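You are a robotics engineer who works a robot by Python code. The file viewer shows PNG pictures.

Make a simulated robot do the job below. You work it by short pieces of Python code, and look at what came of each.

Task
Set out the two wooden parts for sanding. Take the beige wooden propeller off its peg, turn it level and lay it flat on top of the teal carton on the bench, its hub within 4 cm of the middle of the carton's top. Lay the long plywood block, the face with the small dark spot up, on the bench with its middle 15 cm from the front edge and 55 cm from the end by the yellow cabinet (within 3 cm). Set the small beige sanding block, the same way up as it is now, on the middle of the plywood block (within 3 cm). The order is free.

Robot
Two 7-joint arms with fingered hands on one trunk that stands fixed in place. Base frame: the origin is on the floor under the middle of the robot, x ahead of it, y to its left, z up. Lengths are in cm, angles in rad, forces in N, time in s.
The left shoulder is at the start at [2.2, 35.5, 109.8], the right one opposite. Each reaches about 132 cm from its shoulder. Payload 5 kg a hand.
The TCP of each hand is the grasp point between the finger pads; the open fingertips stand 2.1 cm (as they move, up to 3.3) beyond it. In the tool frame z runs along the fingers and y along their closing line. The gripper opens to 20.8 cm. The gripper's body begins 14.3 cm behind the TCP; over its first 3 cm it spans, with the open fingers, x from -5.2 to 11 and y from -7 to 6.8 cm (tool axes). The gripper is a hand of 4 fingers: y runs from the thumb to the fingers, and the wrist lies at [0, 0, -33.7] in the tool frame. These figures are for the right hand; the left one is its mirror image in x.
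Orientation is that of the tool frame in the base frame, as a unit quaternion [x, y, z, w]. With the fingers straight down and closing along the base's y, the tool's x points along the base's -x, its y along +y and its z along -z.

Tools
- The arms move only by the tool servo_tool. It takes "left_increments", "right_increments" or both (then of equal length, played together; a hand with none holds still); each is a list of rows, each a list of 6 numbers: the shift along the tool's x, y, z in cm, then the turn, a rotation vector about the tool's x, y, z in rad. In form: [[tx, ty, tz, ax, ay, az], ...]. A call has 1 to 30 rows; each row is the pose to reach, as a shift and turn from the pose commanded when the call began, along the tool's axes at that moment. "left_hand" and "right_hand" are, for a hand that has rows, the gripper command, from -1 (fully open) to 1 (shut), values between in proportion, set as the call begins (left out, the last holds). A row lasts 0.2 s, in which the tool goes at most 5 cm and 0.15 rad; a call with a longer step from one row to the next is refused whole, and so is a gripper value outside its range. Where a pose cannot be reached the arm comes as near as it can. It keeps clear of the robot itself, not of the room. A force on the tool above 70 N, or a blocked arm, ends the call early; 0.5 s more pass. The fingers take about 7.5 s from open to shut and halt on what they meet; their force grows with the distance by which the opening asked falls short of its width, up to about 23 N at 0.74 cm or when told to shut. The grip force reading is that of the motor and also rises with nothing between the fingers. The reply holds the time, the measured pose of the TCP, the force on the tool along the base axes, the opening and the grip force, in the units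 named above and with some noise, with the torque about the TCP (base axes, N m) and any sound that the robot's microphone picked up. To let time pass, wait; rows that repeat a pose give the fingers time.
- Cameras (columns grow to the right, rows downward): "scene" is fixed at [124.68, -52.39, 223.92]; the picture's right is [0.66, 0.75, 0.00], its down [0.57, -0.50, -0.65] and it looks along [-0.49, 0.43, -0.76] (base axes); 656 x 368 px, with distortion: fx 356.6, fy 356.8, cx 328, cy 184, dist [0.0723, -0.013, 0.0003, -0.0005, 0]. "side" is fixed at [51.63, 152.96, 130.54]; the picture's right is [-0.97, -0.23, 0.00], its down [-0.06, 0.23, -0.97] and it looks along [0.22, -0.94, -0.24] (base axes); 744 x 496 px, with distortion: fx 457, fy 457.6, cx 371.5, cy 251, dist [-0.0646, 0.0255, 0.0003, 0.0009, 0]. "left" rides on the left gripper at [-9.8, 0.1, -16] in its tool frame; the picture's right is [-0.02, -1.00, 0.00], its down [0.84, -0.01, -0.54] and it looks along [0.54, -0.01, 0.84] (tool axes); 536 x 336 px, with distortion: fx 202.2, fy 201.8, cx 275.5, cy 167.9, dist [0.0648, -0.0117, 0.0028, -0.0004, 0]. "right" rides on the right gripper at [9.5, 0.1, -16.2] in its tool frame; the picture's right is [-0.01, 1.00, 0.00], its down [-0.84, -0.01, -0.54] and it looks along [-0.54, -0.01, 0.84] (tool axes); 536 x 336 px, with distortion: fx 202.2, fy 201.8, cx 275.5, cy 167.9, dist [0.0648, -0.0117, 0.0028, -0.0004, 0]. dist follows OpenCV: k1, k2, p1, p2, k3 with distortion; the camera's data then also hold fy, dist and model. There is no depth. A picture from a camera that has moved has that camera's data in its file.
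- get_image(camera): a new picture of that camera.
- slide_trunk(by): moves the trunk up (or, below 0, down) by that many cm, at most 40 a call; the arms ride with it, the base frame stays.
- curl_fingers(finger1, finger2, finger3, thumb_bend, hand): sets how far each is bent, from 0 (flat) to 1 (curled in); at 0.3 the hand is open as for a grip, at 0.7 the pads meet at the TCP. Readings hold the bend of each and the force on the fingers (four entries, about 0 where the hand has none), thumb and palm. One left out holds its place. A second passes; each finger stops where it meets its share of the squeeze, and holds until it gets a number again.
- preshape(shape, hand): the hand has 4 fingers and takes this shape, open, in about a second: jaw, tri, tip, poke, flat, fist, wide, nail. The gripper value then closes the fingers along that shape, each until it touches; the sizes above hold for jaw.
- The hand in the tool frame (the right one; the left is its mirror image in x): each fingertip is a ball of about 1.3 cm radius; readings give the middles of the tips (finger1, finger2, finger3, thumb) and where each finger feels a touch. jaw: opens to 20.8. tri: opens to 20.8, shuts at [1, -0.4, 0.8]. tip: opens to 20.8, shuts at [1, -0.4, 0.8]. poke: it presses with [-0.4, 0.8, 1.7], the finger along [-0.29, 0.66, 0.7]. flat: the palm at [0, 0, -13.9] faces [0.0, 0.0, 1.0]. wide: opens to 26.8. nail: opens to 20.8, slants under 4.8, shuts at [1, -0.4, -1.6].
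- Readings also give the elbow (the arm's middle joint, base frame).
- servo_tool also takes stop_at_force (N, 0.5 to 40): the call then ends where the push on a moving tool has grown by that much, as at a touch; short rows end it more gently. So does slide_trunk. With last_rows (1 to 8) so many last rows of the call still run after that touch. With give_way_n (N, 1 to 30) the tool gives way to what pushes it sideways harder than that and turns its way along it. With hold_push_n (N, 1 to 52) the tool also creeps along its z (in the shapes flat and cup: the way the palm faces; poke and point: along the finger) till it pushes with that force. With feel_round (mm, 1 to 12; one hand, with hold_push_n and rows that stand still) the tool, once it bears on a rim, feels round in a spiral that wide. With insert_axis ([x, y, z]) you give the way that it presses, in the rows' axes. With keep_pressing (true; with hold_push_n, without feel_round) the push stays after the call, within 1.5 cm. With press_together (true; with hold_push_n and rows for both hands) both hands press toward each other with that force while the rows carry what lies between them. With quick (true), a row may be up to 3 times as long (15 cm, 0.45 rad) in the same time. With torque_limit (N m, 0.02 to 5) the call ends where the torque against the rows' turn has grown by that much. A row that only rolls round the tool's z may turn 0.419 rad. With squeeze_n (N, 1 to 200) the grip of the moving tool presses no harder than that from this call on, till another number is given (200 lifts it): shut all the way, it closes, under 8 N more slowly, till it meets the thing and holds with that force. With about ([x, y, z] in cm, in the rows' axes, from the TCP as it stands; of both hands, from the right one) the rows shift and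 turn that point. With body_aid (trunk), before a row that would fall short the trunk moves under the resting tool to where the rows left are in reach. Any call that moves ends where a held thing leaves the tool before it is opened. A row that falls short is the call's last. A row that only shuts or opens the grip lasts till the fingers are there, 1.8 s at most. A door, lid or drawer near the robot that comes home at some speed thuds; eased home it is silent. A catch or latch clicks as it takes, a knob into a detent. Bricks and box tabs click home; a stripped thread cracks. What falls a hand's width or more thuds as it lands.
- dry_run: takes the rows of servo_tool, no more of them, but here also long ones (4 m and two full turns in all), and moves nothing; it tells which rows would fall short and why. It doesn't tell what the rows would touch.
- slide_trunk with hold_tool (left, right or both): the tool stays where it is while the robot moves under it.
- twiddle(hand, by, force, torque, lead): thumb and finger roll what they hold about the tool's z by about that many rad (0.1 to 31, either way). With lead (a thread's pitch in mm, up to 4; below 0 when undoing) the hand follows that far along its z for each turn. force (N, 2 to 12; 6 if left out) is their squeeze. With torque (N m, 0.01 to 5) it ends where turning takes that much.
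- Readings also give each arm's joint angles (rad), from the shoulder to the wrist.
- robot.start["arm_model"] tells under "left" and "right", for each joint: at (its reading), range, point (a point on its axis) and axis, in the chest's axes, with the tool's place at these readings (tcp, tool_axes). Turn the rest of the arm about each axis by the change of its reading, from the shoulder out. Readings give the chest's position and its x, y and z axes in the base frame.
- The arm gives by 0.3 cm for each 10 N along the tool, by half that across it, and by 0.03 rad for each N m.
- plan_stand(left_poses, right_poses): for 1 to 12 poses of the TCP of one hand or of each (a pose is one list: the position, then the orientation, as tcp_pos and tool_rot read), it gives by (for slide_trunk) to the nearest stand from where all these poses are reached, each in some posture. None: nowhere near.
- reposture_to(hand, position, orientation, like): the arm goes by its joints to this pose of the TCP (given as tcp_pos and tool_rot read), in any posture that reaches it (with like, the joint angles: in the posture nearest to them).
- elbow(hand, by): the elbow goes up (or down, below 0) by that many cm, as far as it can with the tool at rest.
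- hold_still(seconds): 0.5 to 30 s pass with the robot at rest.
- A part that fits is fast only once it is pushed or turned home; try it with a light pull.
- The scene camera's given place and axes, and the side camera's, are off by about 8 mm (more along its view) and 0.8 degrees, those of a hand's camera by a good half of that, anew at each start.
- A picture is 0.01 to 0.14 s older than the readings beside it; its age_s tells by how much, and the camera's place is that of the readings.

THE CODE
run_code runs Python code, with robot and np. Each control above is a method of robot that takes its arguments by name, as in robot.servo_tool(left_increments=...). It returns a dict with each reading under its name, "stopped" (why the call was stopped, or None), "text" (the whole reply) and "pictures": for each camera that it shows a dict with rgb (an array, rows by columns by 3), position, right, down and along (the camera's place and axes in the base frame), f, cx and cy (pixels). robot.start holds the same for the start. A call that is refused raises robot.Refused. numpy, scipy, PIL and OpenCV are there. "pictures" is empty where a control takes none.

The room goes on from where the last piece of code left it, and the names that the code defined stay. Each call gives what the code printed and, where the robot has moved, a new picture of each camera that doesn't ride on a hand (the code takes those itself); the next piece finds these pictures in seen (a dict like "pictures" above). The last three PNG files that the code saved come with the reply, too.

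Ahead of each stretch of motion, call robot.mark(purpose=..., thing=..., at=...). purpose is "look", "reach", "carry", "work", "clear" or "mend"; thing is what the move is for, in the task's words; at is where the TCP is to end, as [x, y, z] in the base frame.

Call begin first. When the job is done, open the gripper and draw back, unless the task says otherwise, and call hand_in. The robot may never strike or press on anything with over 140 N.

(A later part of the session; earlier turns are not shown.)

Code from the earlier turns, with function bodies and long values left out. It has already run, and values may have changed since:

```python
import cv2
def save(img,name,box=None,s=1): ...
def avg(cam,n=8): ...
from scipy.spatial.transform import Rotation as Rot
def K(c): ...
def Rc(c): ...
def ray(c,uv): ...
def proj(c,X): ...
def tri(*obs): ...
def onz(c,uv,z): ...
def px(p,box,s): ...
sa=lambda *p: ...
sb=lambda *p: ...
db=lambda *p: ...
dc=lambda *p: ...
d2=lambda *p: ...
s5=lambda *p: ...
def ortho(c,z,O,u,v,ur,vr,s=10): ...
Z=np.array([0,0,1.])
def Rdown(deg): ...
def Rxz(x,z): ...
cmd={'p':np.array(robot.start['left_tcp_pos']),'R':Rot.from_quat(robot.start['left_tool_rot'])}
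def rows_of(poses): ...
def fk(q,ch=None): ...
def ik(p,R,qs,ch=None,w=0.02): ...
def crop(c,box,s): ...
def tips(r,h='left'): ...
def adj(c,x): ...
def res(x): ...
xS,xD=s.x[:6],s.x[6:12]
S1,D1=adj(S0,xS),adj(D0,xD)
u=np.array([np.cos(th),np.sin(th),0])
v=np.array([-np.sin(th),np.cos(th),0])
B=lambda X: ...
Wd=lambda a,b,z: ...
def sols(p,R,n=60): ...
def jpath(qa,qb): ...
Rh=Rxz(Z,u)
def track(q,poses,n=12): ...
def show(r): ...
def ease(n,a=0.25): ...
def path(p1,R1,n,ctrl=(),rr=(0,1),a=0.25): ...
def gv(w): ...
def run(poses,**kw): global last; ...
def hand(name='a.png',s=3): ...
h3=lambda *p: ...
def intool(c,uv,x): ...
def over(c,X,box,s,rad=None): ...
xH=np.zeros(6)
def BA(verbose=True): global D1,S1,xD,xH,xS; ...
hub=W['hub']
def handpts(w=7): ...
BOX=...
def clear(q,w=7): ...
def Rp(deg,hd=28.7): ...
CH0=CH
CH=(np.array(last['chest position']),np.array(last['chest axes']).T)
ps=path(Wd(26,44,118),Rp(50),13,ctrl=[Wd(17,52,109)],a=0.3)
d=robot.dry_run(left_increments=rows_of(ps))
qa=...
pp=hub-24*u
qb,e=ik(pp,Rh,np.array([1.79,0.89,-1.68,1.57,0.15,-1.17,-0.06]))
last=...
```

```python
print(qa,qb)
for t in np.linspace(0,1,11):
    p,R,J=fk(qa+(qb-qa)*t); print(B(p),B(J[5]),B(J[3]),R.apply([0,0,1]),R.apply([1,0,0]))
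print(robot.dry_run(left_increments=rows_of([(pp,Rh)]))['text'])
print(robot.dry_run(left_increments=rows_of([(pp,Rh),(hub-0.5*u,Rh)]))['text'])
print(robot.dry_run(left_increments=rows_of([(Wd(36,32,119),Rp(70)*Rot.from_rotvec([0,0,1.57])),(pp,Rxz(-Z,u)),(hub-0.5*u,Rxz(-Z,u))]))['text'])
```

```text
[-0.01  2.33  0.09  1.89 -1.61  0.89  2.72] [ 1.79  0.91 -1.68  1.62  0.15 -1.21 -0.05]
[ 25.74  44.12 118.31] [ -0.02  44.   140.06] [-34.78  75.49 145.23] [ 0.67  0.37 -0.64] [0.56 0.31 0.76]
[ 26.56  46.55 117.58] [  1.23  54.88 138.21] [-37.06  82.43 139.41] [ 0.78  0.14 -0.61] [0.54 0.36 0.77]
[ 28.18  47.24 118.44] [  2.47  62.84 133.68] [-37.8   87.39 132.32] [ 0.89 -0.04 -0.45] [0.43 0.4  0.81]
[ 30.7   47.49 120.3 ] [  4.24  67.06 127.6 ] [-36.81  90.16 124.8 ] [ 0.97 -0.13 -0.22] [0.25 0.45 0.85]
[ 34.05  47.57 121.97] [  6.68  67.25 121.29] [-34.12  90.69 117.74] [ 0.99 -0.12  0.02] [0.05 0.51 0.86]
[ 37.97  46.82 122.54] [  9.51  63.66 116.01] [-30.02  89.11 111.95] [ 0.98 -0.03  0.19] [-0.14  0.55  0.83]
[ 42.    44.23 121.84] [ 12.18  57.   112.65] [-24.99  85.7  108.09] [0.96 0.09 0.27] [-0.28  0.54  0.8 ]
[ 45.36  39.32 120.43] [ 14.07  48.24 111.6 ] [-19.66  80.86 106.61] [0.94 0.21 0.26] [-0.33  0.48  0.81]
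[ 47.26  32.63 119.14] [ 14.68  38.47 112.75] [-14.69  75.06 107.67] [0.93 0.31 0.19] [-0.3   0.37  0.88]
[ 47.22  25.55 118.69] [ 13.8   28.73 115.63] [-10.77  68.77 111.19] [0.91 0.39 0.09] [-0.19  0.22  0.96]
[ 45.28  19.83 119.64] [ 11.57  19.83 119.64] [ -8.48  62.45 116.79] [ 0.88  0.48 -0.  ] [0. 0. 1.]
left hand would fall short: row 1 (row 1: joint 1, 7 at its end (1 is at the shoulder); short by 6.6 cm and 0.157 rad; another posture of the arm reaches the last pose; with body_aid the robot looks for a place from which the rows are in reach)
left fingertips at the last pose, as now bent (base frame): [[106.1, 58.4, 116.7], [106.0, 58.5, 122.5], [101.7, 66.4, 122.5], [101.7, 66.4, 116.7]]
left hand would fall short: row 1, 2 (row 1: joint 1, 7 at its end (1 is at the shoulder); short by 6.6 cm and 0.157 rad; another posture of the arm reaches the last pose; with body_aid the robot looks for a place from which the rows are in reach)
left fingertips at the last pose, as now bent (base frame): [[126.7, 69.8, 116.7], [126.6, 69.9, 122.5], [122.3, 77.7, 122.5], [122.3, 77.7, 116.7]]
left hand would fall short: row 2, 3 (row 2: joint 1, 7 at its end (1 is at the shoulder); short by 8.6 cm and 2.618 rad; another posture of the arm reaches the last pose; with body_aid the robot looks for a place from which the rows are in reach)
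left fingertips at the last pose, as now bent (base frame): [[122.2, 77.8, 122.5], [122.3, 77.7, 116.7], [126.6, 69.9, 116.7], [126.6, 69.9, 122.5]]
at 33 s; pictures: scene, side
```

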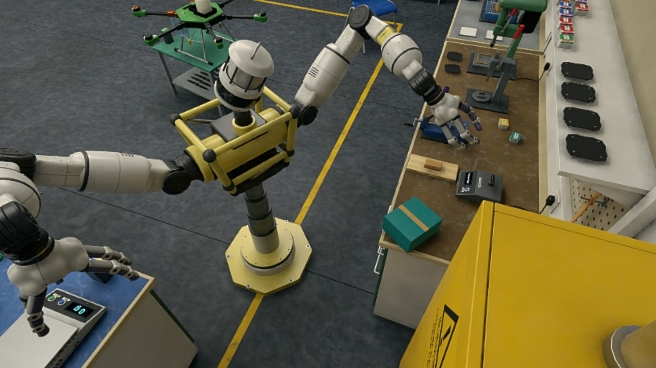

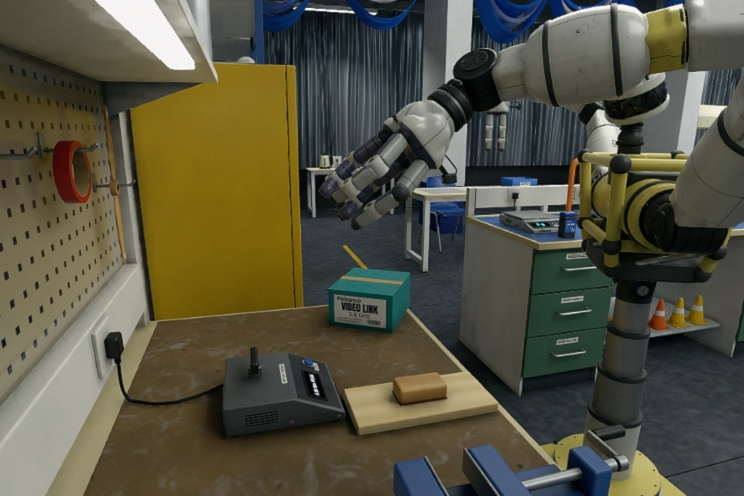

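```python
cands=[]
for dd,dz,dv,pit in ((24,0,0,90),(28,0,0,90),(28,-4,0,90),(32,0,0,90),(32,-6,2,90),(30,-2,4,80),(34,-4,8,90),(30,3,0,90)):
    for seed in ([1.79,0.89,-1.68,1.57,0.15,-1.17,-0.06],[1.5,0.89,-1.25,1.57,0.05,-1.17,-0.3],[2.0,0.85,-2.0,1.57,0.25,-1.17,0.1],[1.25,0.8,-0.85,1.57,-0.08,-1.19,-0.5]):
        p=hub-dd*u+dz*Z+dv*v; R=Rp(pit); q,e=ik(p,R,np.array(seed))
        cl=np.min([clear(qa+(q-qa)*t) for t in np.linspace(0,1,15)]); jp=jpath(qa,q)
        if cl>4.5: cands.append((p,R,q,cl,jp))
print(len(cands))
for p,R,q,cl,jp in cands[1:]:
    try:
        r=robot.reposture_to(hand='left',position=list(map(float,p)),orientation=list(map(float,R.as_quat())),like=list(map(float,q)))
        last=r; cmd['p'],cmd['R']=p,R; print('OK',B(p),q,cl,jp); show(r); H=hand()
        print(robot.dry_run(left_increments=rows_of([(hub-8*u,Rh),(hub+0.5*u,Rh)]))['text']); break
    except robot.Refused as ex: print('refused',B(p),q,round(cl,1),np.array(jp),ex)
```

```text
24
refused [ 45.28  19.83 119.64] [ 1.49  0.89 -1.25  1.62  0.05 -1.23 -0.27] 5.2 [ 16.    50.   118.     2.35] it found no way there; nothing moved
refused [ 45.28  19.83 119.64] [ 2.01  0.87 -2.    1.62  0.23 -1.18  0.11] 6.5 [ 11.2   48.   115.2    2.26] it found no way there; nothing moved
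refused [ 41.28  19.83 119.64] [ 1.8   0.94 -1.68  1.73  0.15 -1.29 -0.05] 9.0 [ 11.9   43.4  117.5    2.33] it found no way there; nothing moved
refused [ 41.28  19.83 119.64] [ 1.48  0.92 -1.24  1.73  0.05 -1.31 -0.26] 5.5 [ 15.1   47.8  117.8    2.43] it found no way there; nothing moved
refused [ 41.28  19.83 119.64] [ 2.03  0.9  -2.    1.73  0.23 -1.26  0.11] 8.8 [  9.3   43.3  116.7    2.33] it found no way there; nothing moved
OK [ 41.28  19.83 115.64] [ 1.75  0.95 -1.7   1.74  0.1  -1.29  0.  ] 8.069552976054654 (np.float64(11.1), np.float64(42.4), np.float64(115.6), 2.29)
stop None t 42.6 p [99.79, 60.13, 115.51] B [ 41.36  19.86 115.51] F [0.0, -0.7, 0.4] T [-0.03, -0.03, -0.02] w 6.49 gf 0.0 [0.1, 0.0, 0.0, 0.1, 0.0, 0.0]
  q [1.801, 0.942, -1.758, 1.745, 0.119, -1.293, 0.03] tips [[-2.96, 4.63, 0.78], [2.88, 4.54, 0.78], [2.86, -4.58, 0.8], [-2.95, -4.49, 0.86]] rot err [0.   0.   0.12] chest [0.17, -0.03, 109.96]
every row is in reach
left fingertips at the last pose, as now bent (base frame): [[127.6, 70.1, 116.7], [127.6, 70.2, 122.5], [123.3, 78.1, 122.5], [123.3, 78.1, 116.7]]
at 43 s; pictures: scene, side, a.png
```

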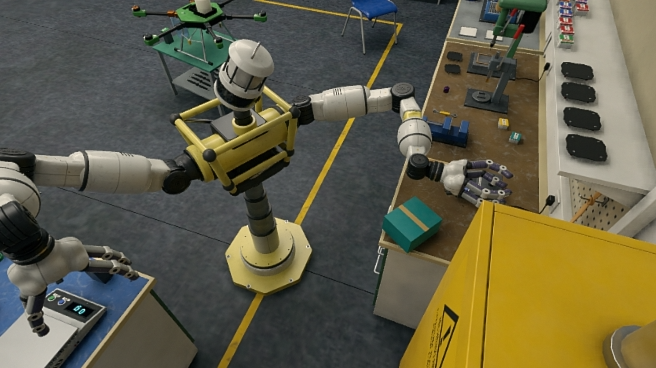

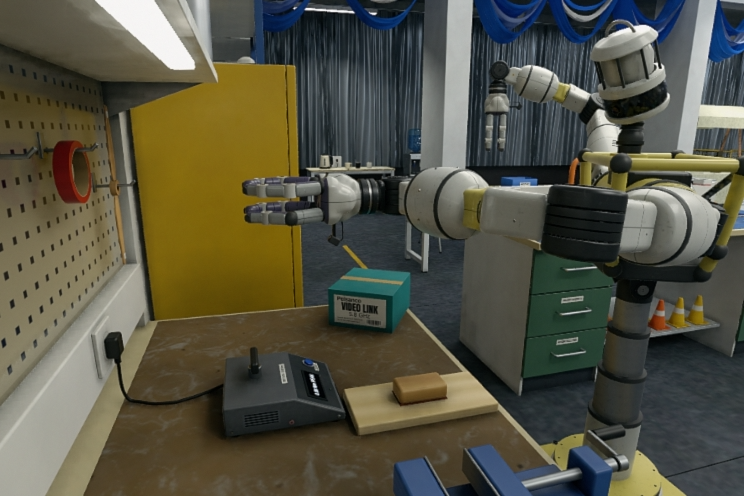

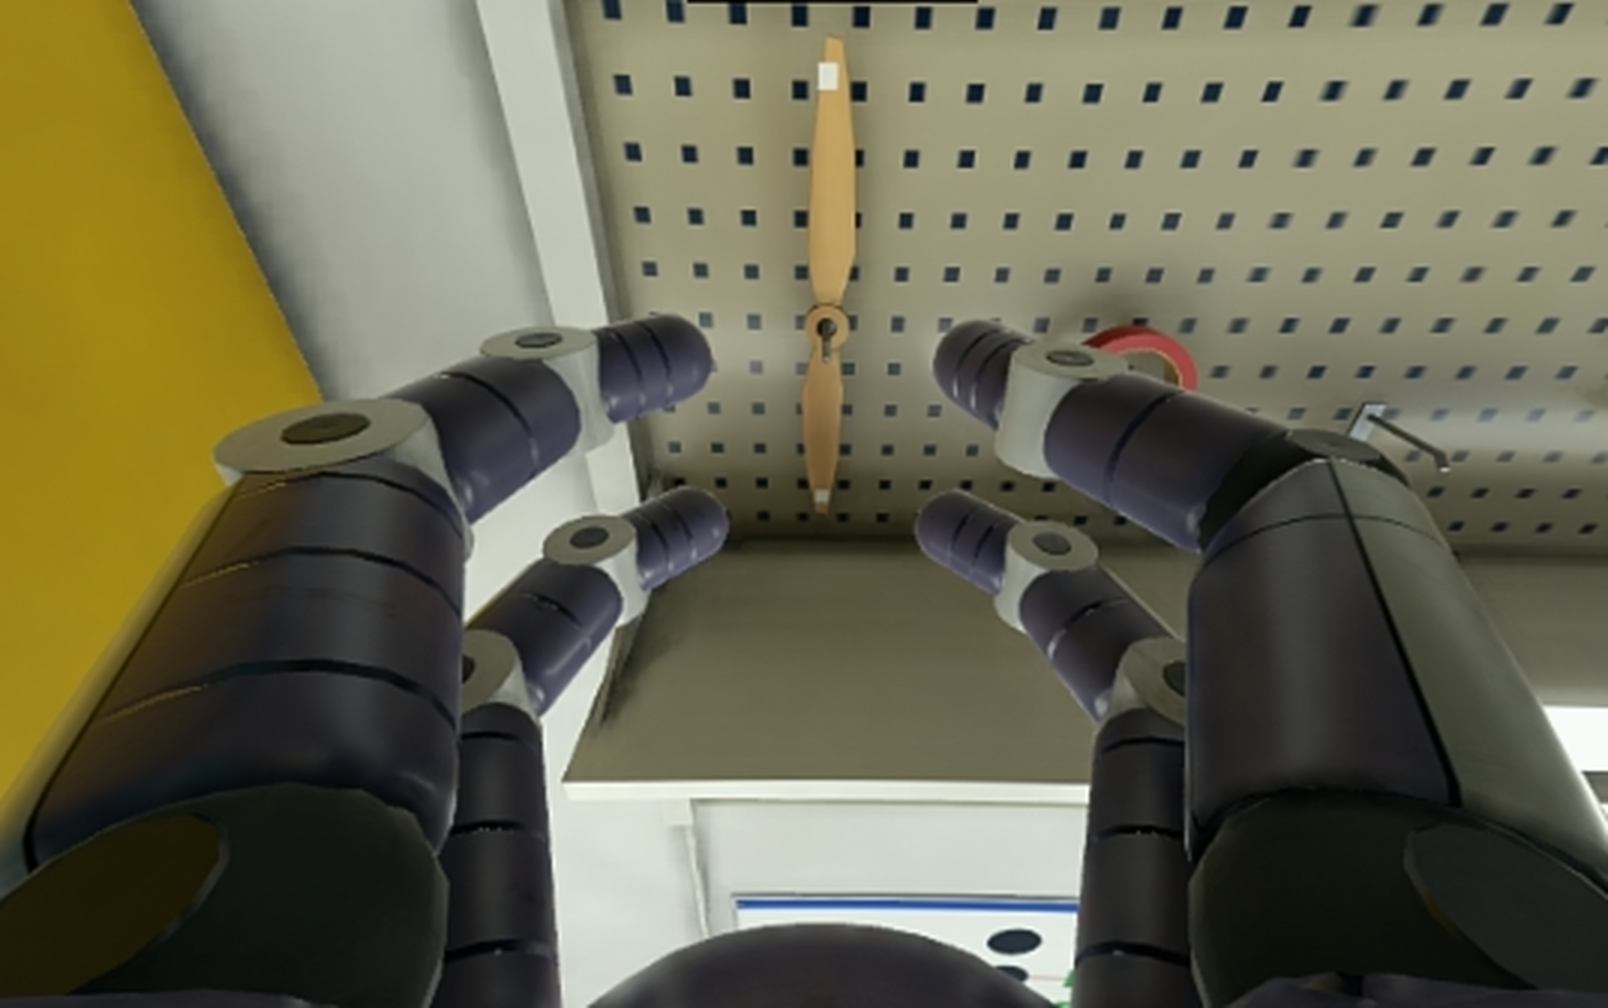

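```python
Hfar=H
robot.mark(purpose='reach',thing='beige wooden propeller',at=list(map(float,hub-0.5*u)))
r=run(path(hub-7*u,Rh,11,ctrl=[hub-16*u],a=0.35),left_hand=gv(5.4))
H=hand(); Hn=H; Dn=avg('side',10); Sn=avg('scene',10); rn=last
save(crop(H,(215,85,335,205),9),'b.png')
save(np.hstack([over(adj(Dn,xD),tips(last),(85,150,175,220),10,1.3),over(adj(Sn,xS),tips(last),(550,170,615,240),10,1.3)]),'c.png')
```

```text
stop None t 45.3 p [118.32, 70.24, 119.69] B [ 62.47  19.83 119.69] F [0.4, -0.1, 0.8] T [-0.01, 0.05, 0.05] w 5.47 gf 0.1 [0.0, 0.0, 0.1, 0.0, 0.0, 0.0]
  q [1.772, 0.695, -1.733, 1.026, 0.185, -0.829, -0.058] tips [[-2.89, 3.93, 0.79], [2.88, 3.97, 0.79], [2.95, -4.04, 0.94], [-2.89, -4.01, 0.75]] rot err [0.   0.   0.12] chest [0.26, -0.07, 109.81]
   ["left joints allow a turn about the tool's z of: [3.316, -5.411]"]
at 45 s; pictures: scene, side, a.png, b.png, c.png
```

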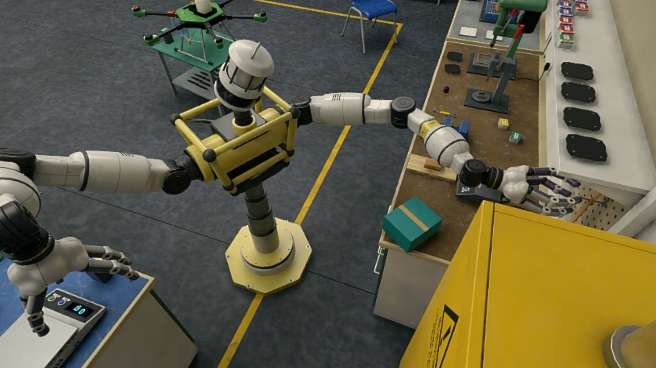

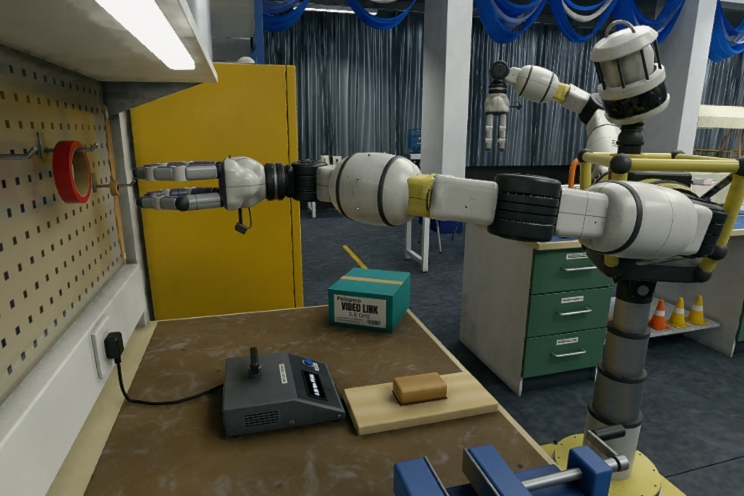

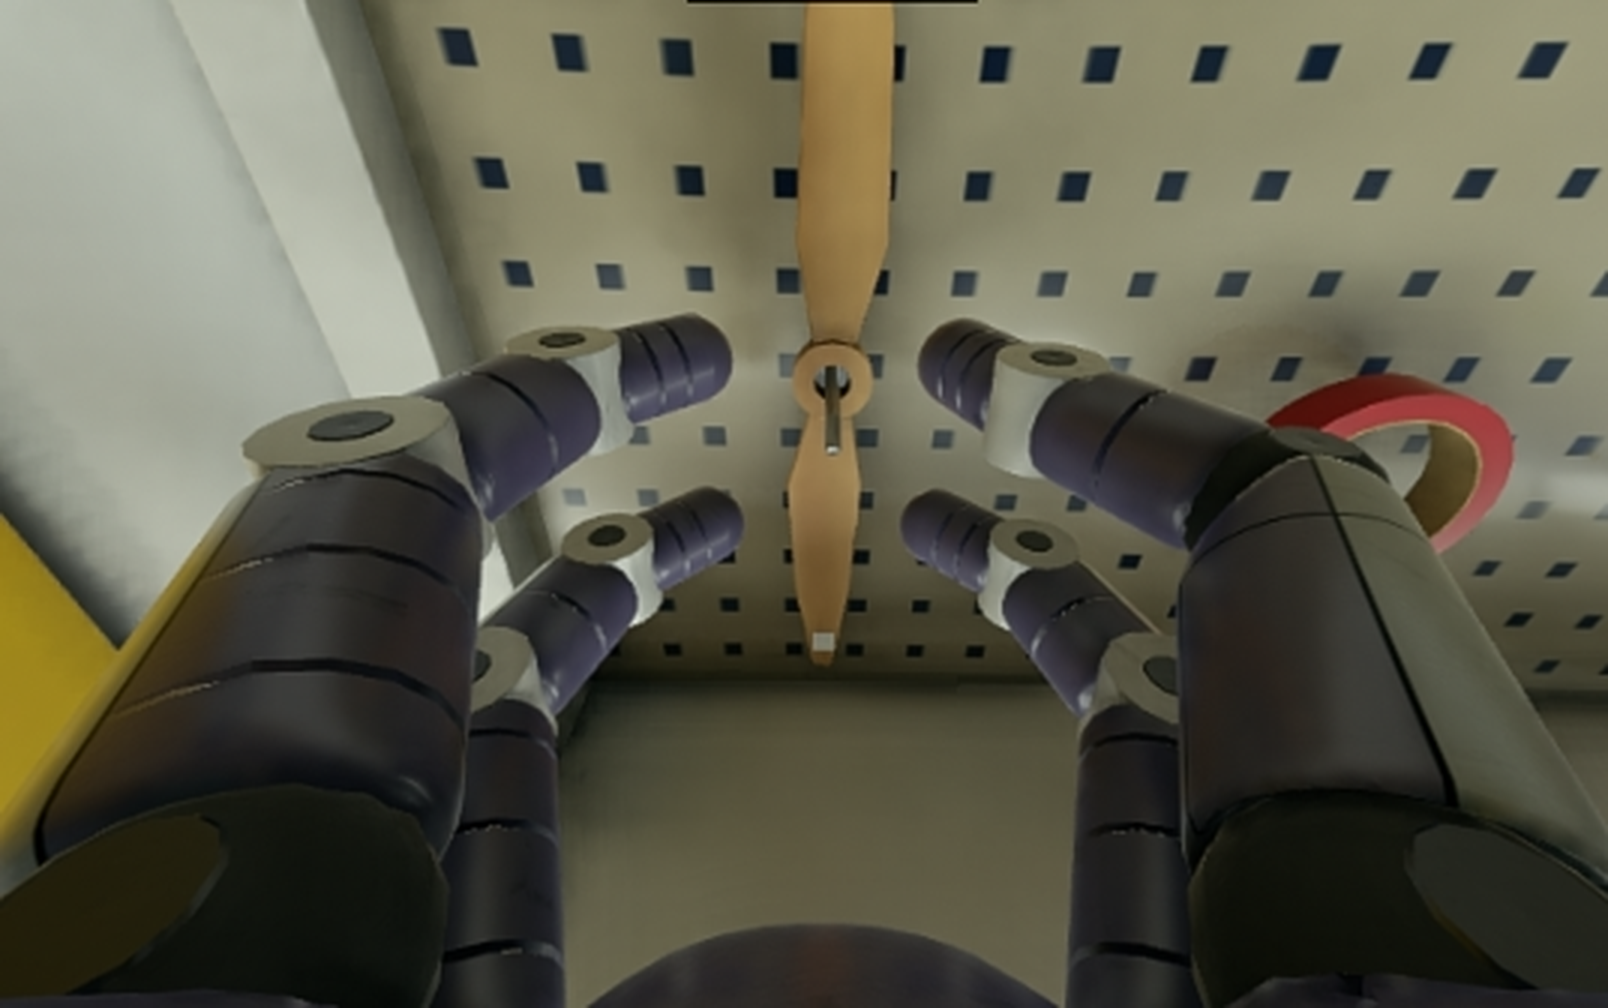

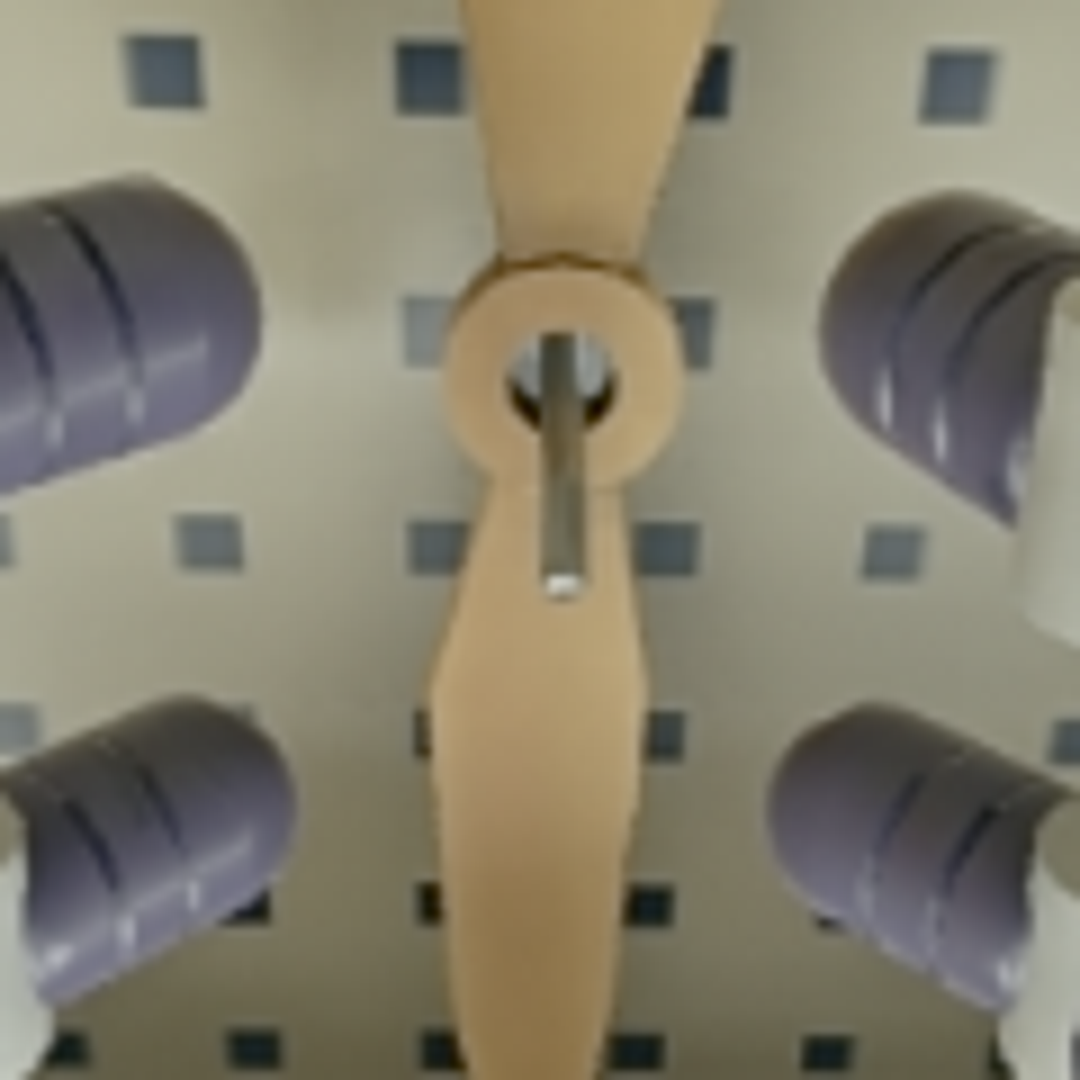

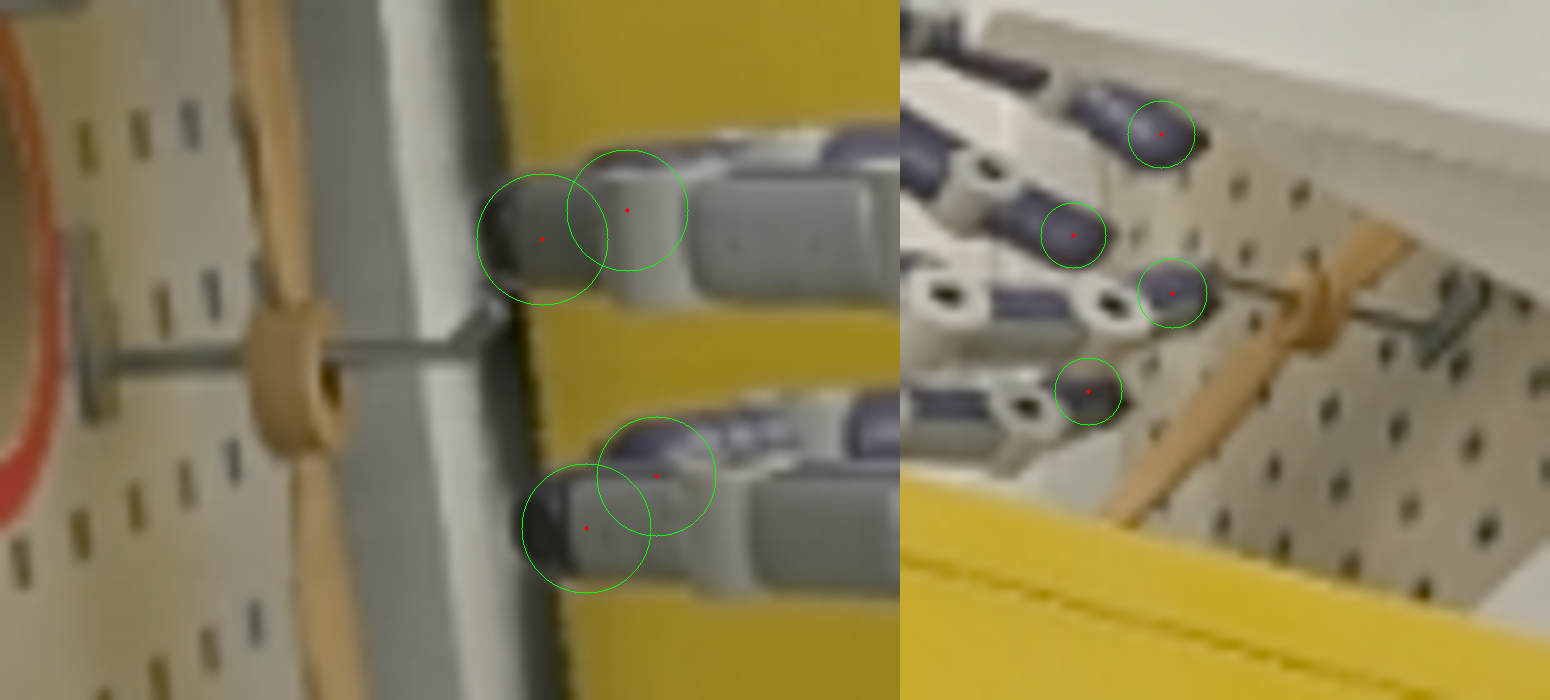

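```python
Hn1=adj(Hn,xH);Dn1=adj(Dn,xD);Sn1=adj(Sn,xS);Hf1=adj(Hfar,xH)
hb=lambda *p:px(p,(215,85),9); dn=lambda *p:px(p,(85,150),10)
def onpl(c,uv,n,p0):
    o,d=ray(c,uv); return o+d*((p0-o)@n)/(d@n)
X,e=tri((Hn1,hb(563,380)),(Dn1,dn(318,380)),(Hf1,h3(827,327))); print('hub front',B(X),e); hubf=X
X,e=tri((Hn1,hb(563,585)),(Dn1,dn(497,310)),(Hf1,h3(826,359))); print('tip',B(X),e)
print('outer',B(np.array([onpl(Hn1,hb(*p),u,hubf) for p in((441,380),(686,380),(563,267),(563,492))])))
print('bore',B(np.array([onpl(Hn1,hb(*p),u,hubf) for p in((506,382),(619,382),(563,331))])))
print('peg w',B(np.array([onpl(Hn1,hb(*p),u,hubf-2.5*u) for p in((541,520),(586,520))])))
print('blade',B(np.array([onpl(Hn1,hb(*p),u,hubf+.6*u) for p in((483,140),(672,140),(460,580),(637,580),(498,250),(640,250))])))
print('ends',[ (B(X),e) for X,e in (tri((Hf1,h3(835,39)),(D1,dc(505,1105))),tri((Hf1,h3(822,513)),(Hn1,h3(822,663)),(D1,dc(392,152))))])
def plane(c,p0,a,b,ra,rb,s):
    U,V=np.meshgrid(np.arange(ra[0],ra[1],1/s),np.arange(rb[1],rb[0],-1/s))
    q=proj(c,p0+U.reshape(-1,1)*a+V.reshape(-1,1)*b).astype(np.float32)
    im=cv2.remap(np.clip(255*(c['rgb']/255.)**.7,0,255).astype(np.uint8),q[:,0].reshape(U.shape).copy(),q[:,1].reshape(U.shape).copy(),cv2.INTER_CUBIC)
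    for x in range(int(np.ceil(ra[0])),int(ra[1])+1):
        for y in range(int(np.ceil(rb[0])),int(rb[1])+1):
            p=(int((x-ra[0])*s),int((rb[1]-y)*s)); cv2.circle(im,p,1,(255,0,0),-1)
            if y==int(np.ceil(rb[0]))+1: cv2.putText(im,str(x),(p[0]-8,im.shape[0]-4),0,.4,(255,255,255),1)
            if x==int(np.ceil(ra[0])): cv2.putText(im,str(y),(2,p[1]+4),0,.4,(255,255,255),1)
    return im
p0=Wd(0,B(hubf)[1],0)
save(np.hstack([plane(D1,p0,u,Z,(63,74),(112,127),65),plane(S1,p0,u,Z,(63,74),(112,127),65)]),'a.png')
save(plane(Hn1,Wd(B(hubf)[0]+.5,0,0),v,Z,(15,25),(112,127),65),'b.png')
```

```text
hub front [ 68.8   20.2  119.68] [0.09, 0.06, 0.14]
tip [ 65.24  20.14 120.88] [0.14, 0.05, 0.11]
outer [[ 68.8   18.67 119.64]
 [ 68.8   21.89 119.61]
 [ 68.8   20.25 118.11]
 [ 68.8   20.3  121.23]]
bore [[ 68.8   19.52 119.66]
 [ 68.8   21.01 119.64]
 [ 68.8   20.26 118.95]]
peg w [[ 66.3   19.99 120.45]
 [ 66.3   20.54 120.44]]
blade [[ 69.4   19.23 116.71]
 [ 69.4   21.6  116.69]
 [ 69.4   18.85 122.91]
 [ 69.4   21.4  122.89]
 [ 69.4   19.41 118.1 ]
 [ 69.4   21.25 118.08]]
ends [(array([ 69.31,  20.44, 103.52]), [0.15, 0.15]), (array([ 69.12,  19.9 , 136.05]), [0.11, 0.12, 0.03])]
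at 45 s; pictures: a.png, b.png
```

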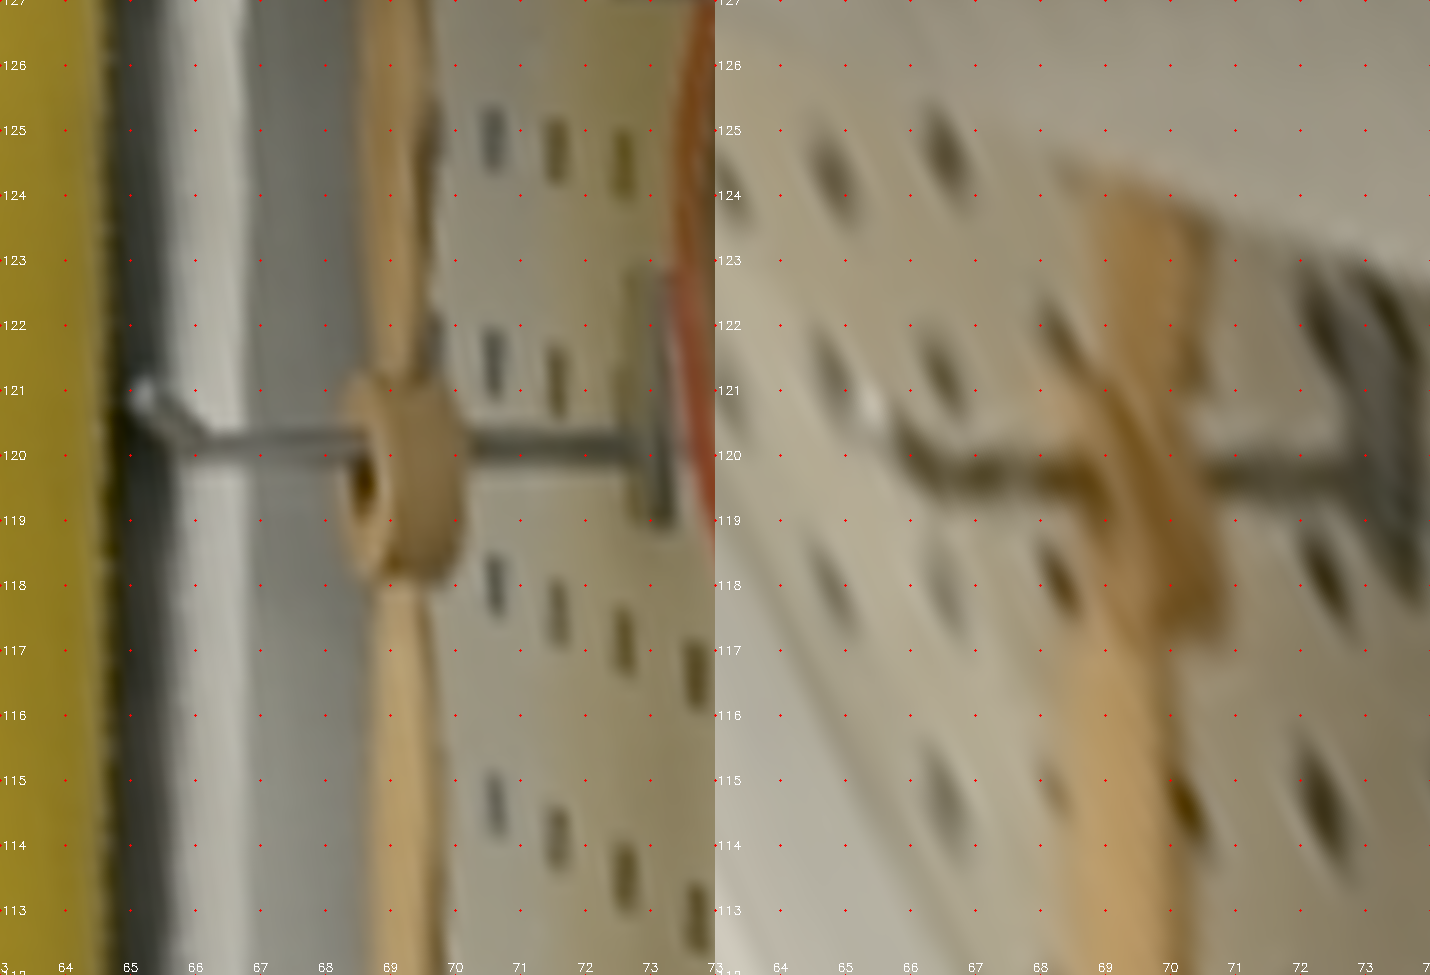

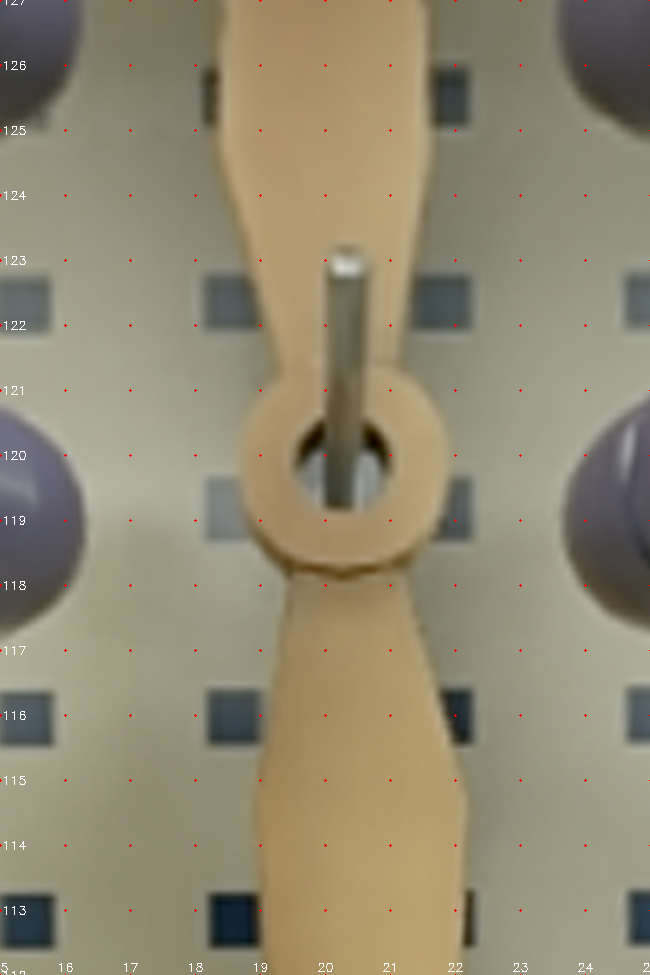

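```python
g=Wd(68.3,20.22,119.63)
robot.mark(purpose='reach',thing='beige wooden propeller',at=list(map(float,g)))
r=run(path(g,Rh,8,a=0.4),left_hand=gv(4.2))
print(B(tips(r)))
H=hand(); Dn=avg('side',8); Sn=avg('scene',8)
save(crop(H,(215,85,335,205),7),'a.png')
save(np.hstack([over(adj(Dn,xD),tips(last),(85,150,175,220),10,1.3),over(adj(Sn,xS),tips(last),(550,170,615,240),10,1.3)]),'c.png')
```

```text
stop None t 47.3 p [123.18, 73.28, 119.72] B [ 68.19  20.16 119.72] F [-0.4, 0.6, -0.2] T [0.02, 0.01, 0.02] w 4.34 gf 0.0 [0.0, 0.0, 0.0, 0.0, 0.0, 0.0]
  q [1.745, 0.565, -1.745, 0.71, 0.223, -0.641, -0.086] tips [[-2.86, 3.31, 0.79], [2.86, 3.41, 0.76], [2.9, -3.33, 0.82], [-2.91, -3.35, 0.74]] rot err [0.   0.   0.12] chest [0.25, -0.08, 109.83]
   ["left joints allow a turn about the tool's z of: [3.316, -6.283]"]
[[ 68.99  16.85 116.86]
 [ 68.96  16.75 122.58]
 [ 69.    23.49 122.62]
 [ 68.92  23.51 116.81]]
at 47 s; pictures: scene, side, a.png, c.png
```

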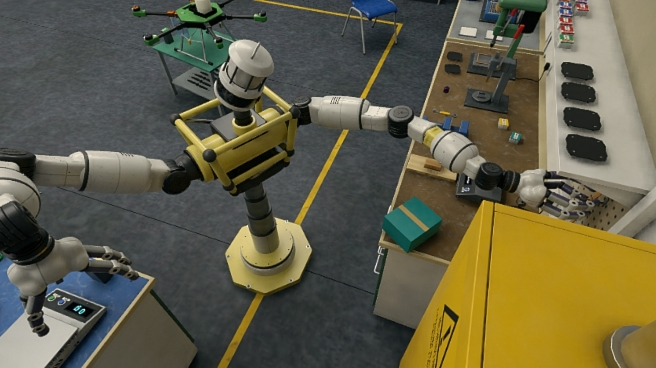

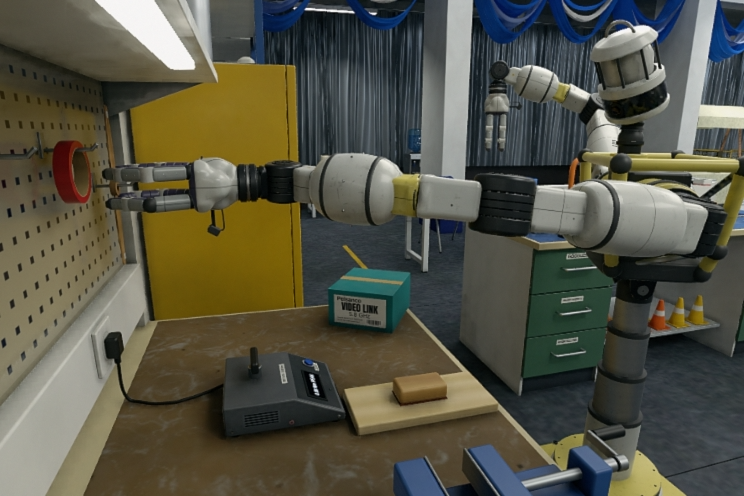

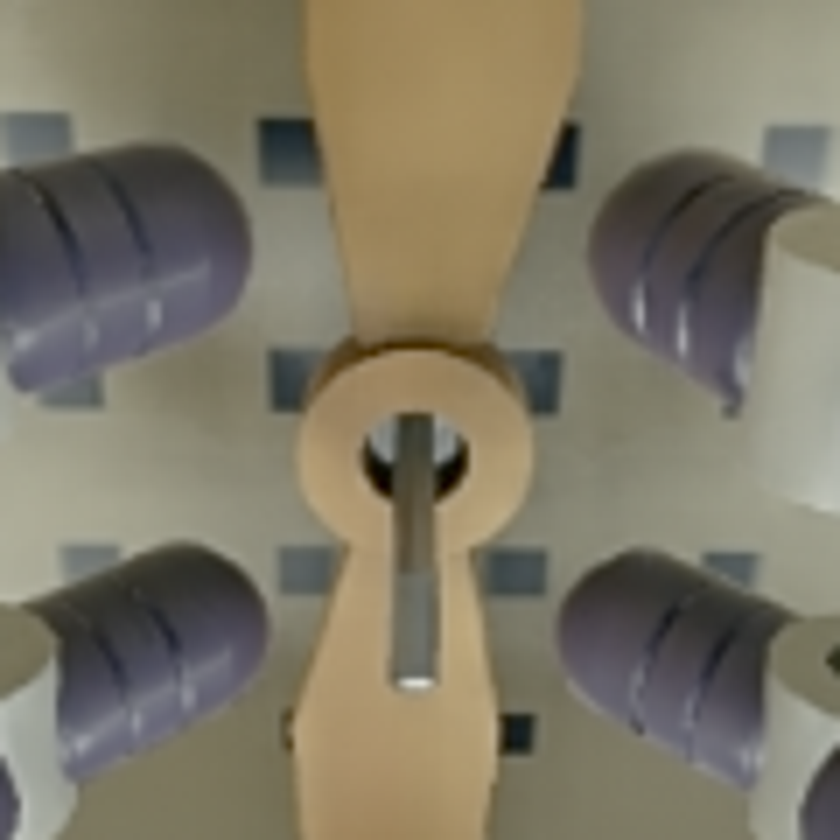

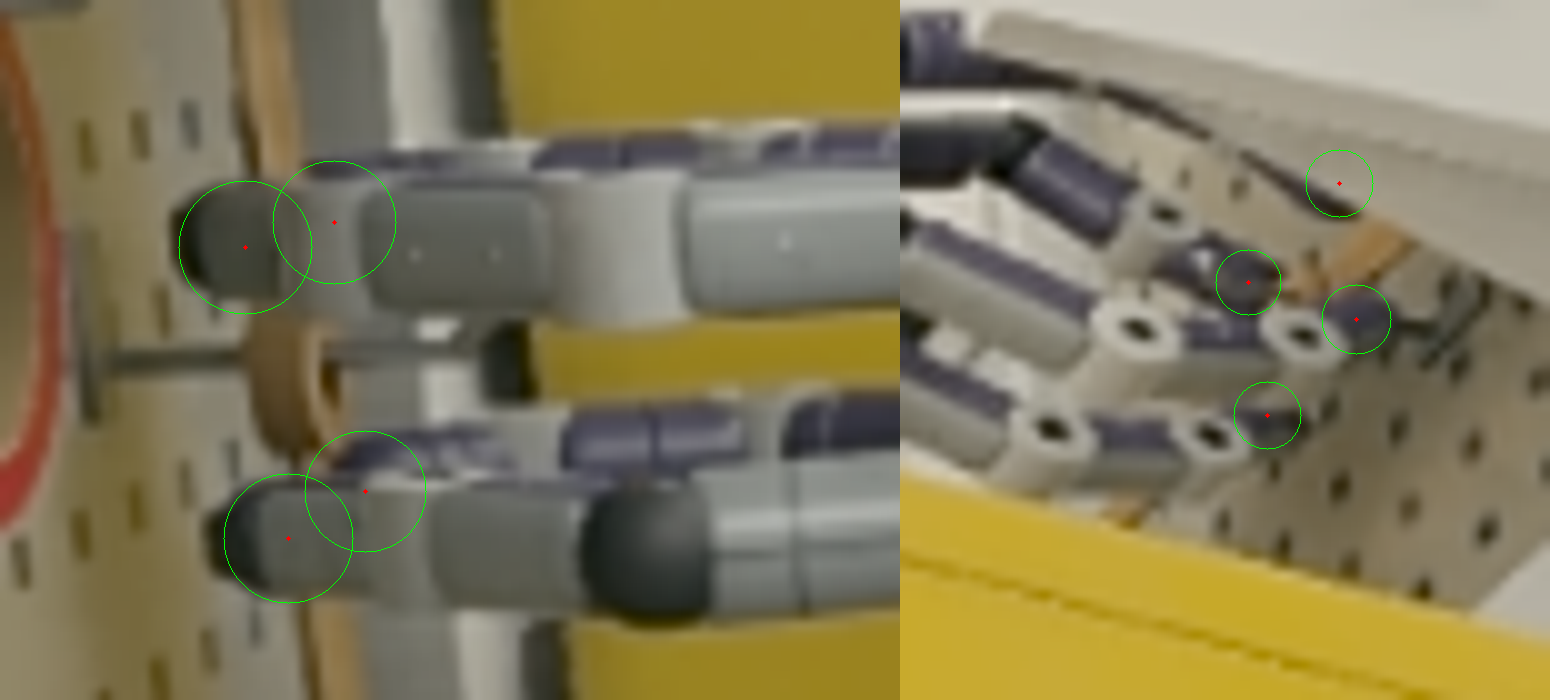

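```python
g=Wd(68.52,20.22,119.63)
r=run([(g,Rh)]*7,left_hand=1,squeeze_n=9)
print(B(tips(r)))
H=hand(); Dn=avg('side',8); Sn=avg('scene',8)
save(crop(H,(195,45,355,245),5),'a.png')
save(np.hstack([plane(adj(Dn,xD),p0,u,Z,(58,76),(102,138),28),plane(adj(Dn,xD),p0,u,Z,(62,74),(114,126),84)]),'c.png')
```

```text
stop None t 48.8 p [123.43, 73.35, 119.62] B [ 68.44  20.1  119.62] F [-0.3, -0.4, -0.1] T [0.0, -0.01, -0.03] w 2.21 gf 9.1 [6.9, 6.5, 6.4, 0.0, 6.8, 0.0]
  q [1.744, 0.559, -1.744, 0.693, 0.225, -0.634, -0.089] tips [[-2.9, 2.35, 0.79], [2.9, 2.3, 0.81], [2.91, -2.31, 0.85], [-2.94, -2.16, 0.85]] rot err [0.   0.   0.12] chest [0.26, -0.07, 109.83]
   ['left_mean force: [0.05, 0.23, -0.02]', "left joints allow a turn about the tool's z of: [3.316, -6.283]"]
[[ 69.24  17.75 116.72]
 [ 69.26  17.8  122.52]
 [ 69.29  22.41 122.53]
 [ 69.29  22.26 116.68]]
at 49 s; pictures: scene, side, a.png, c.png
```

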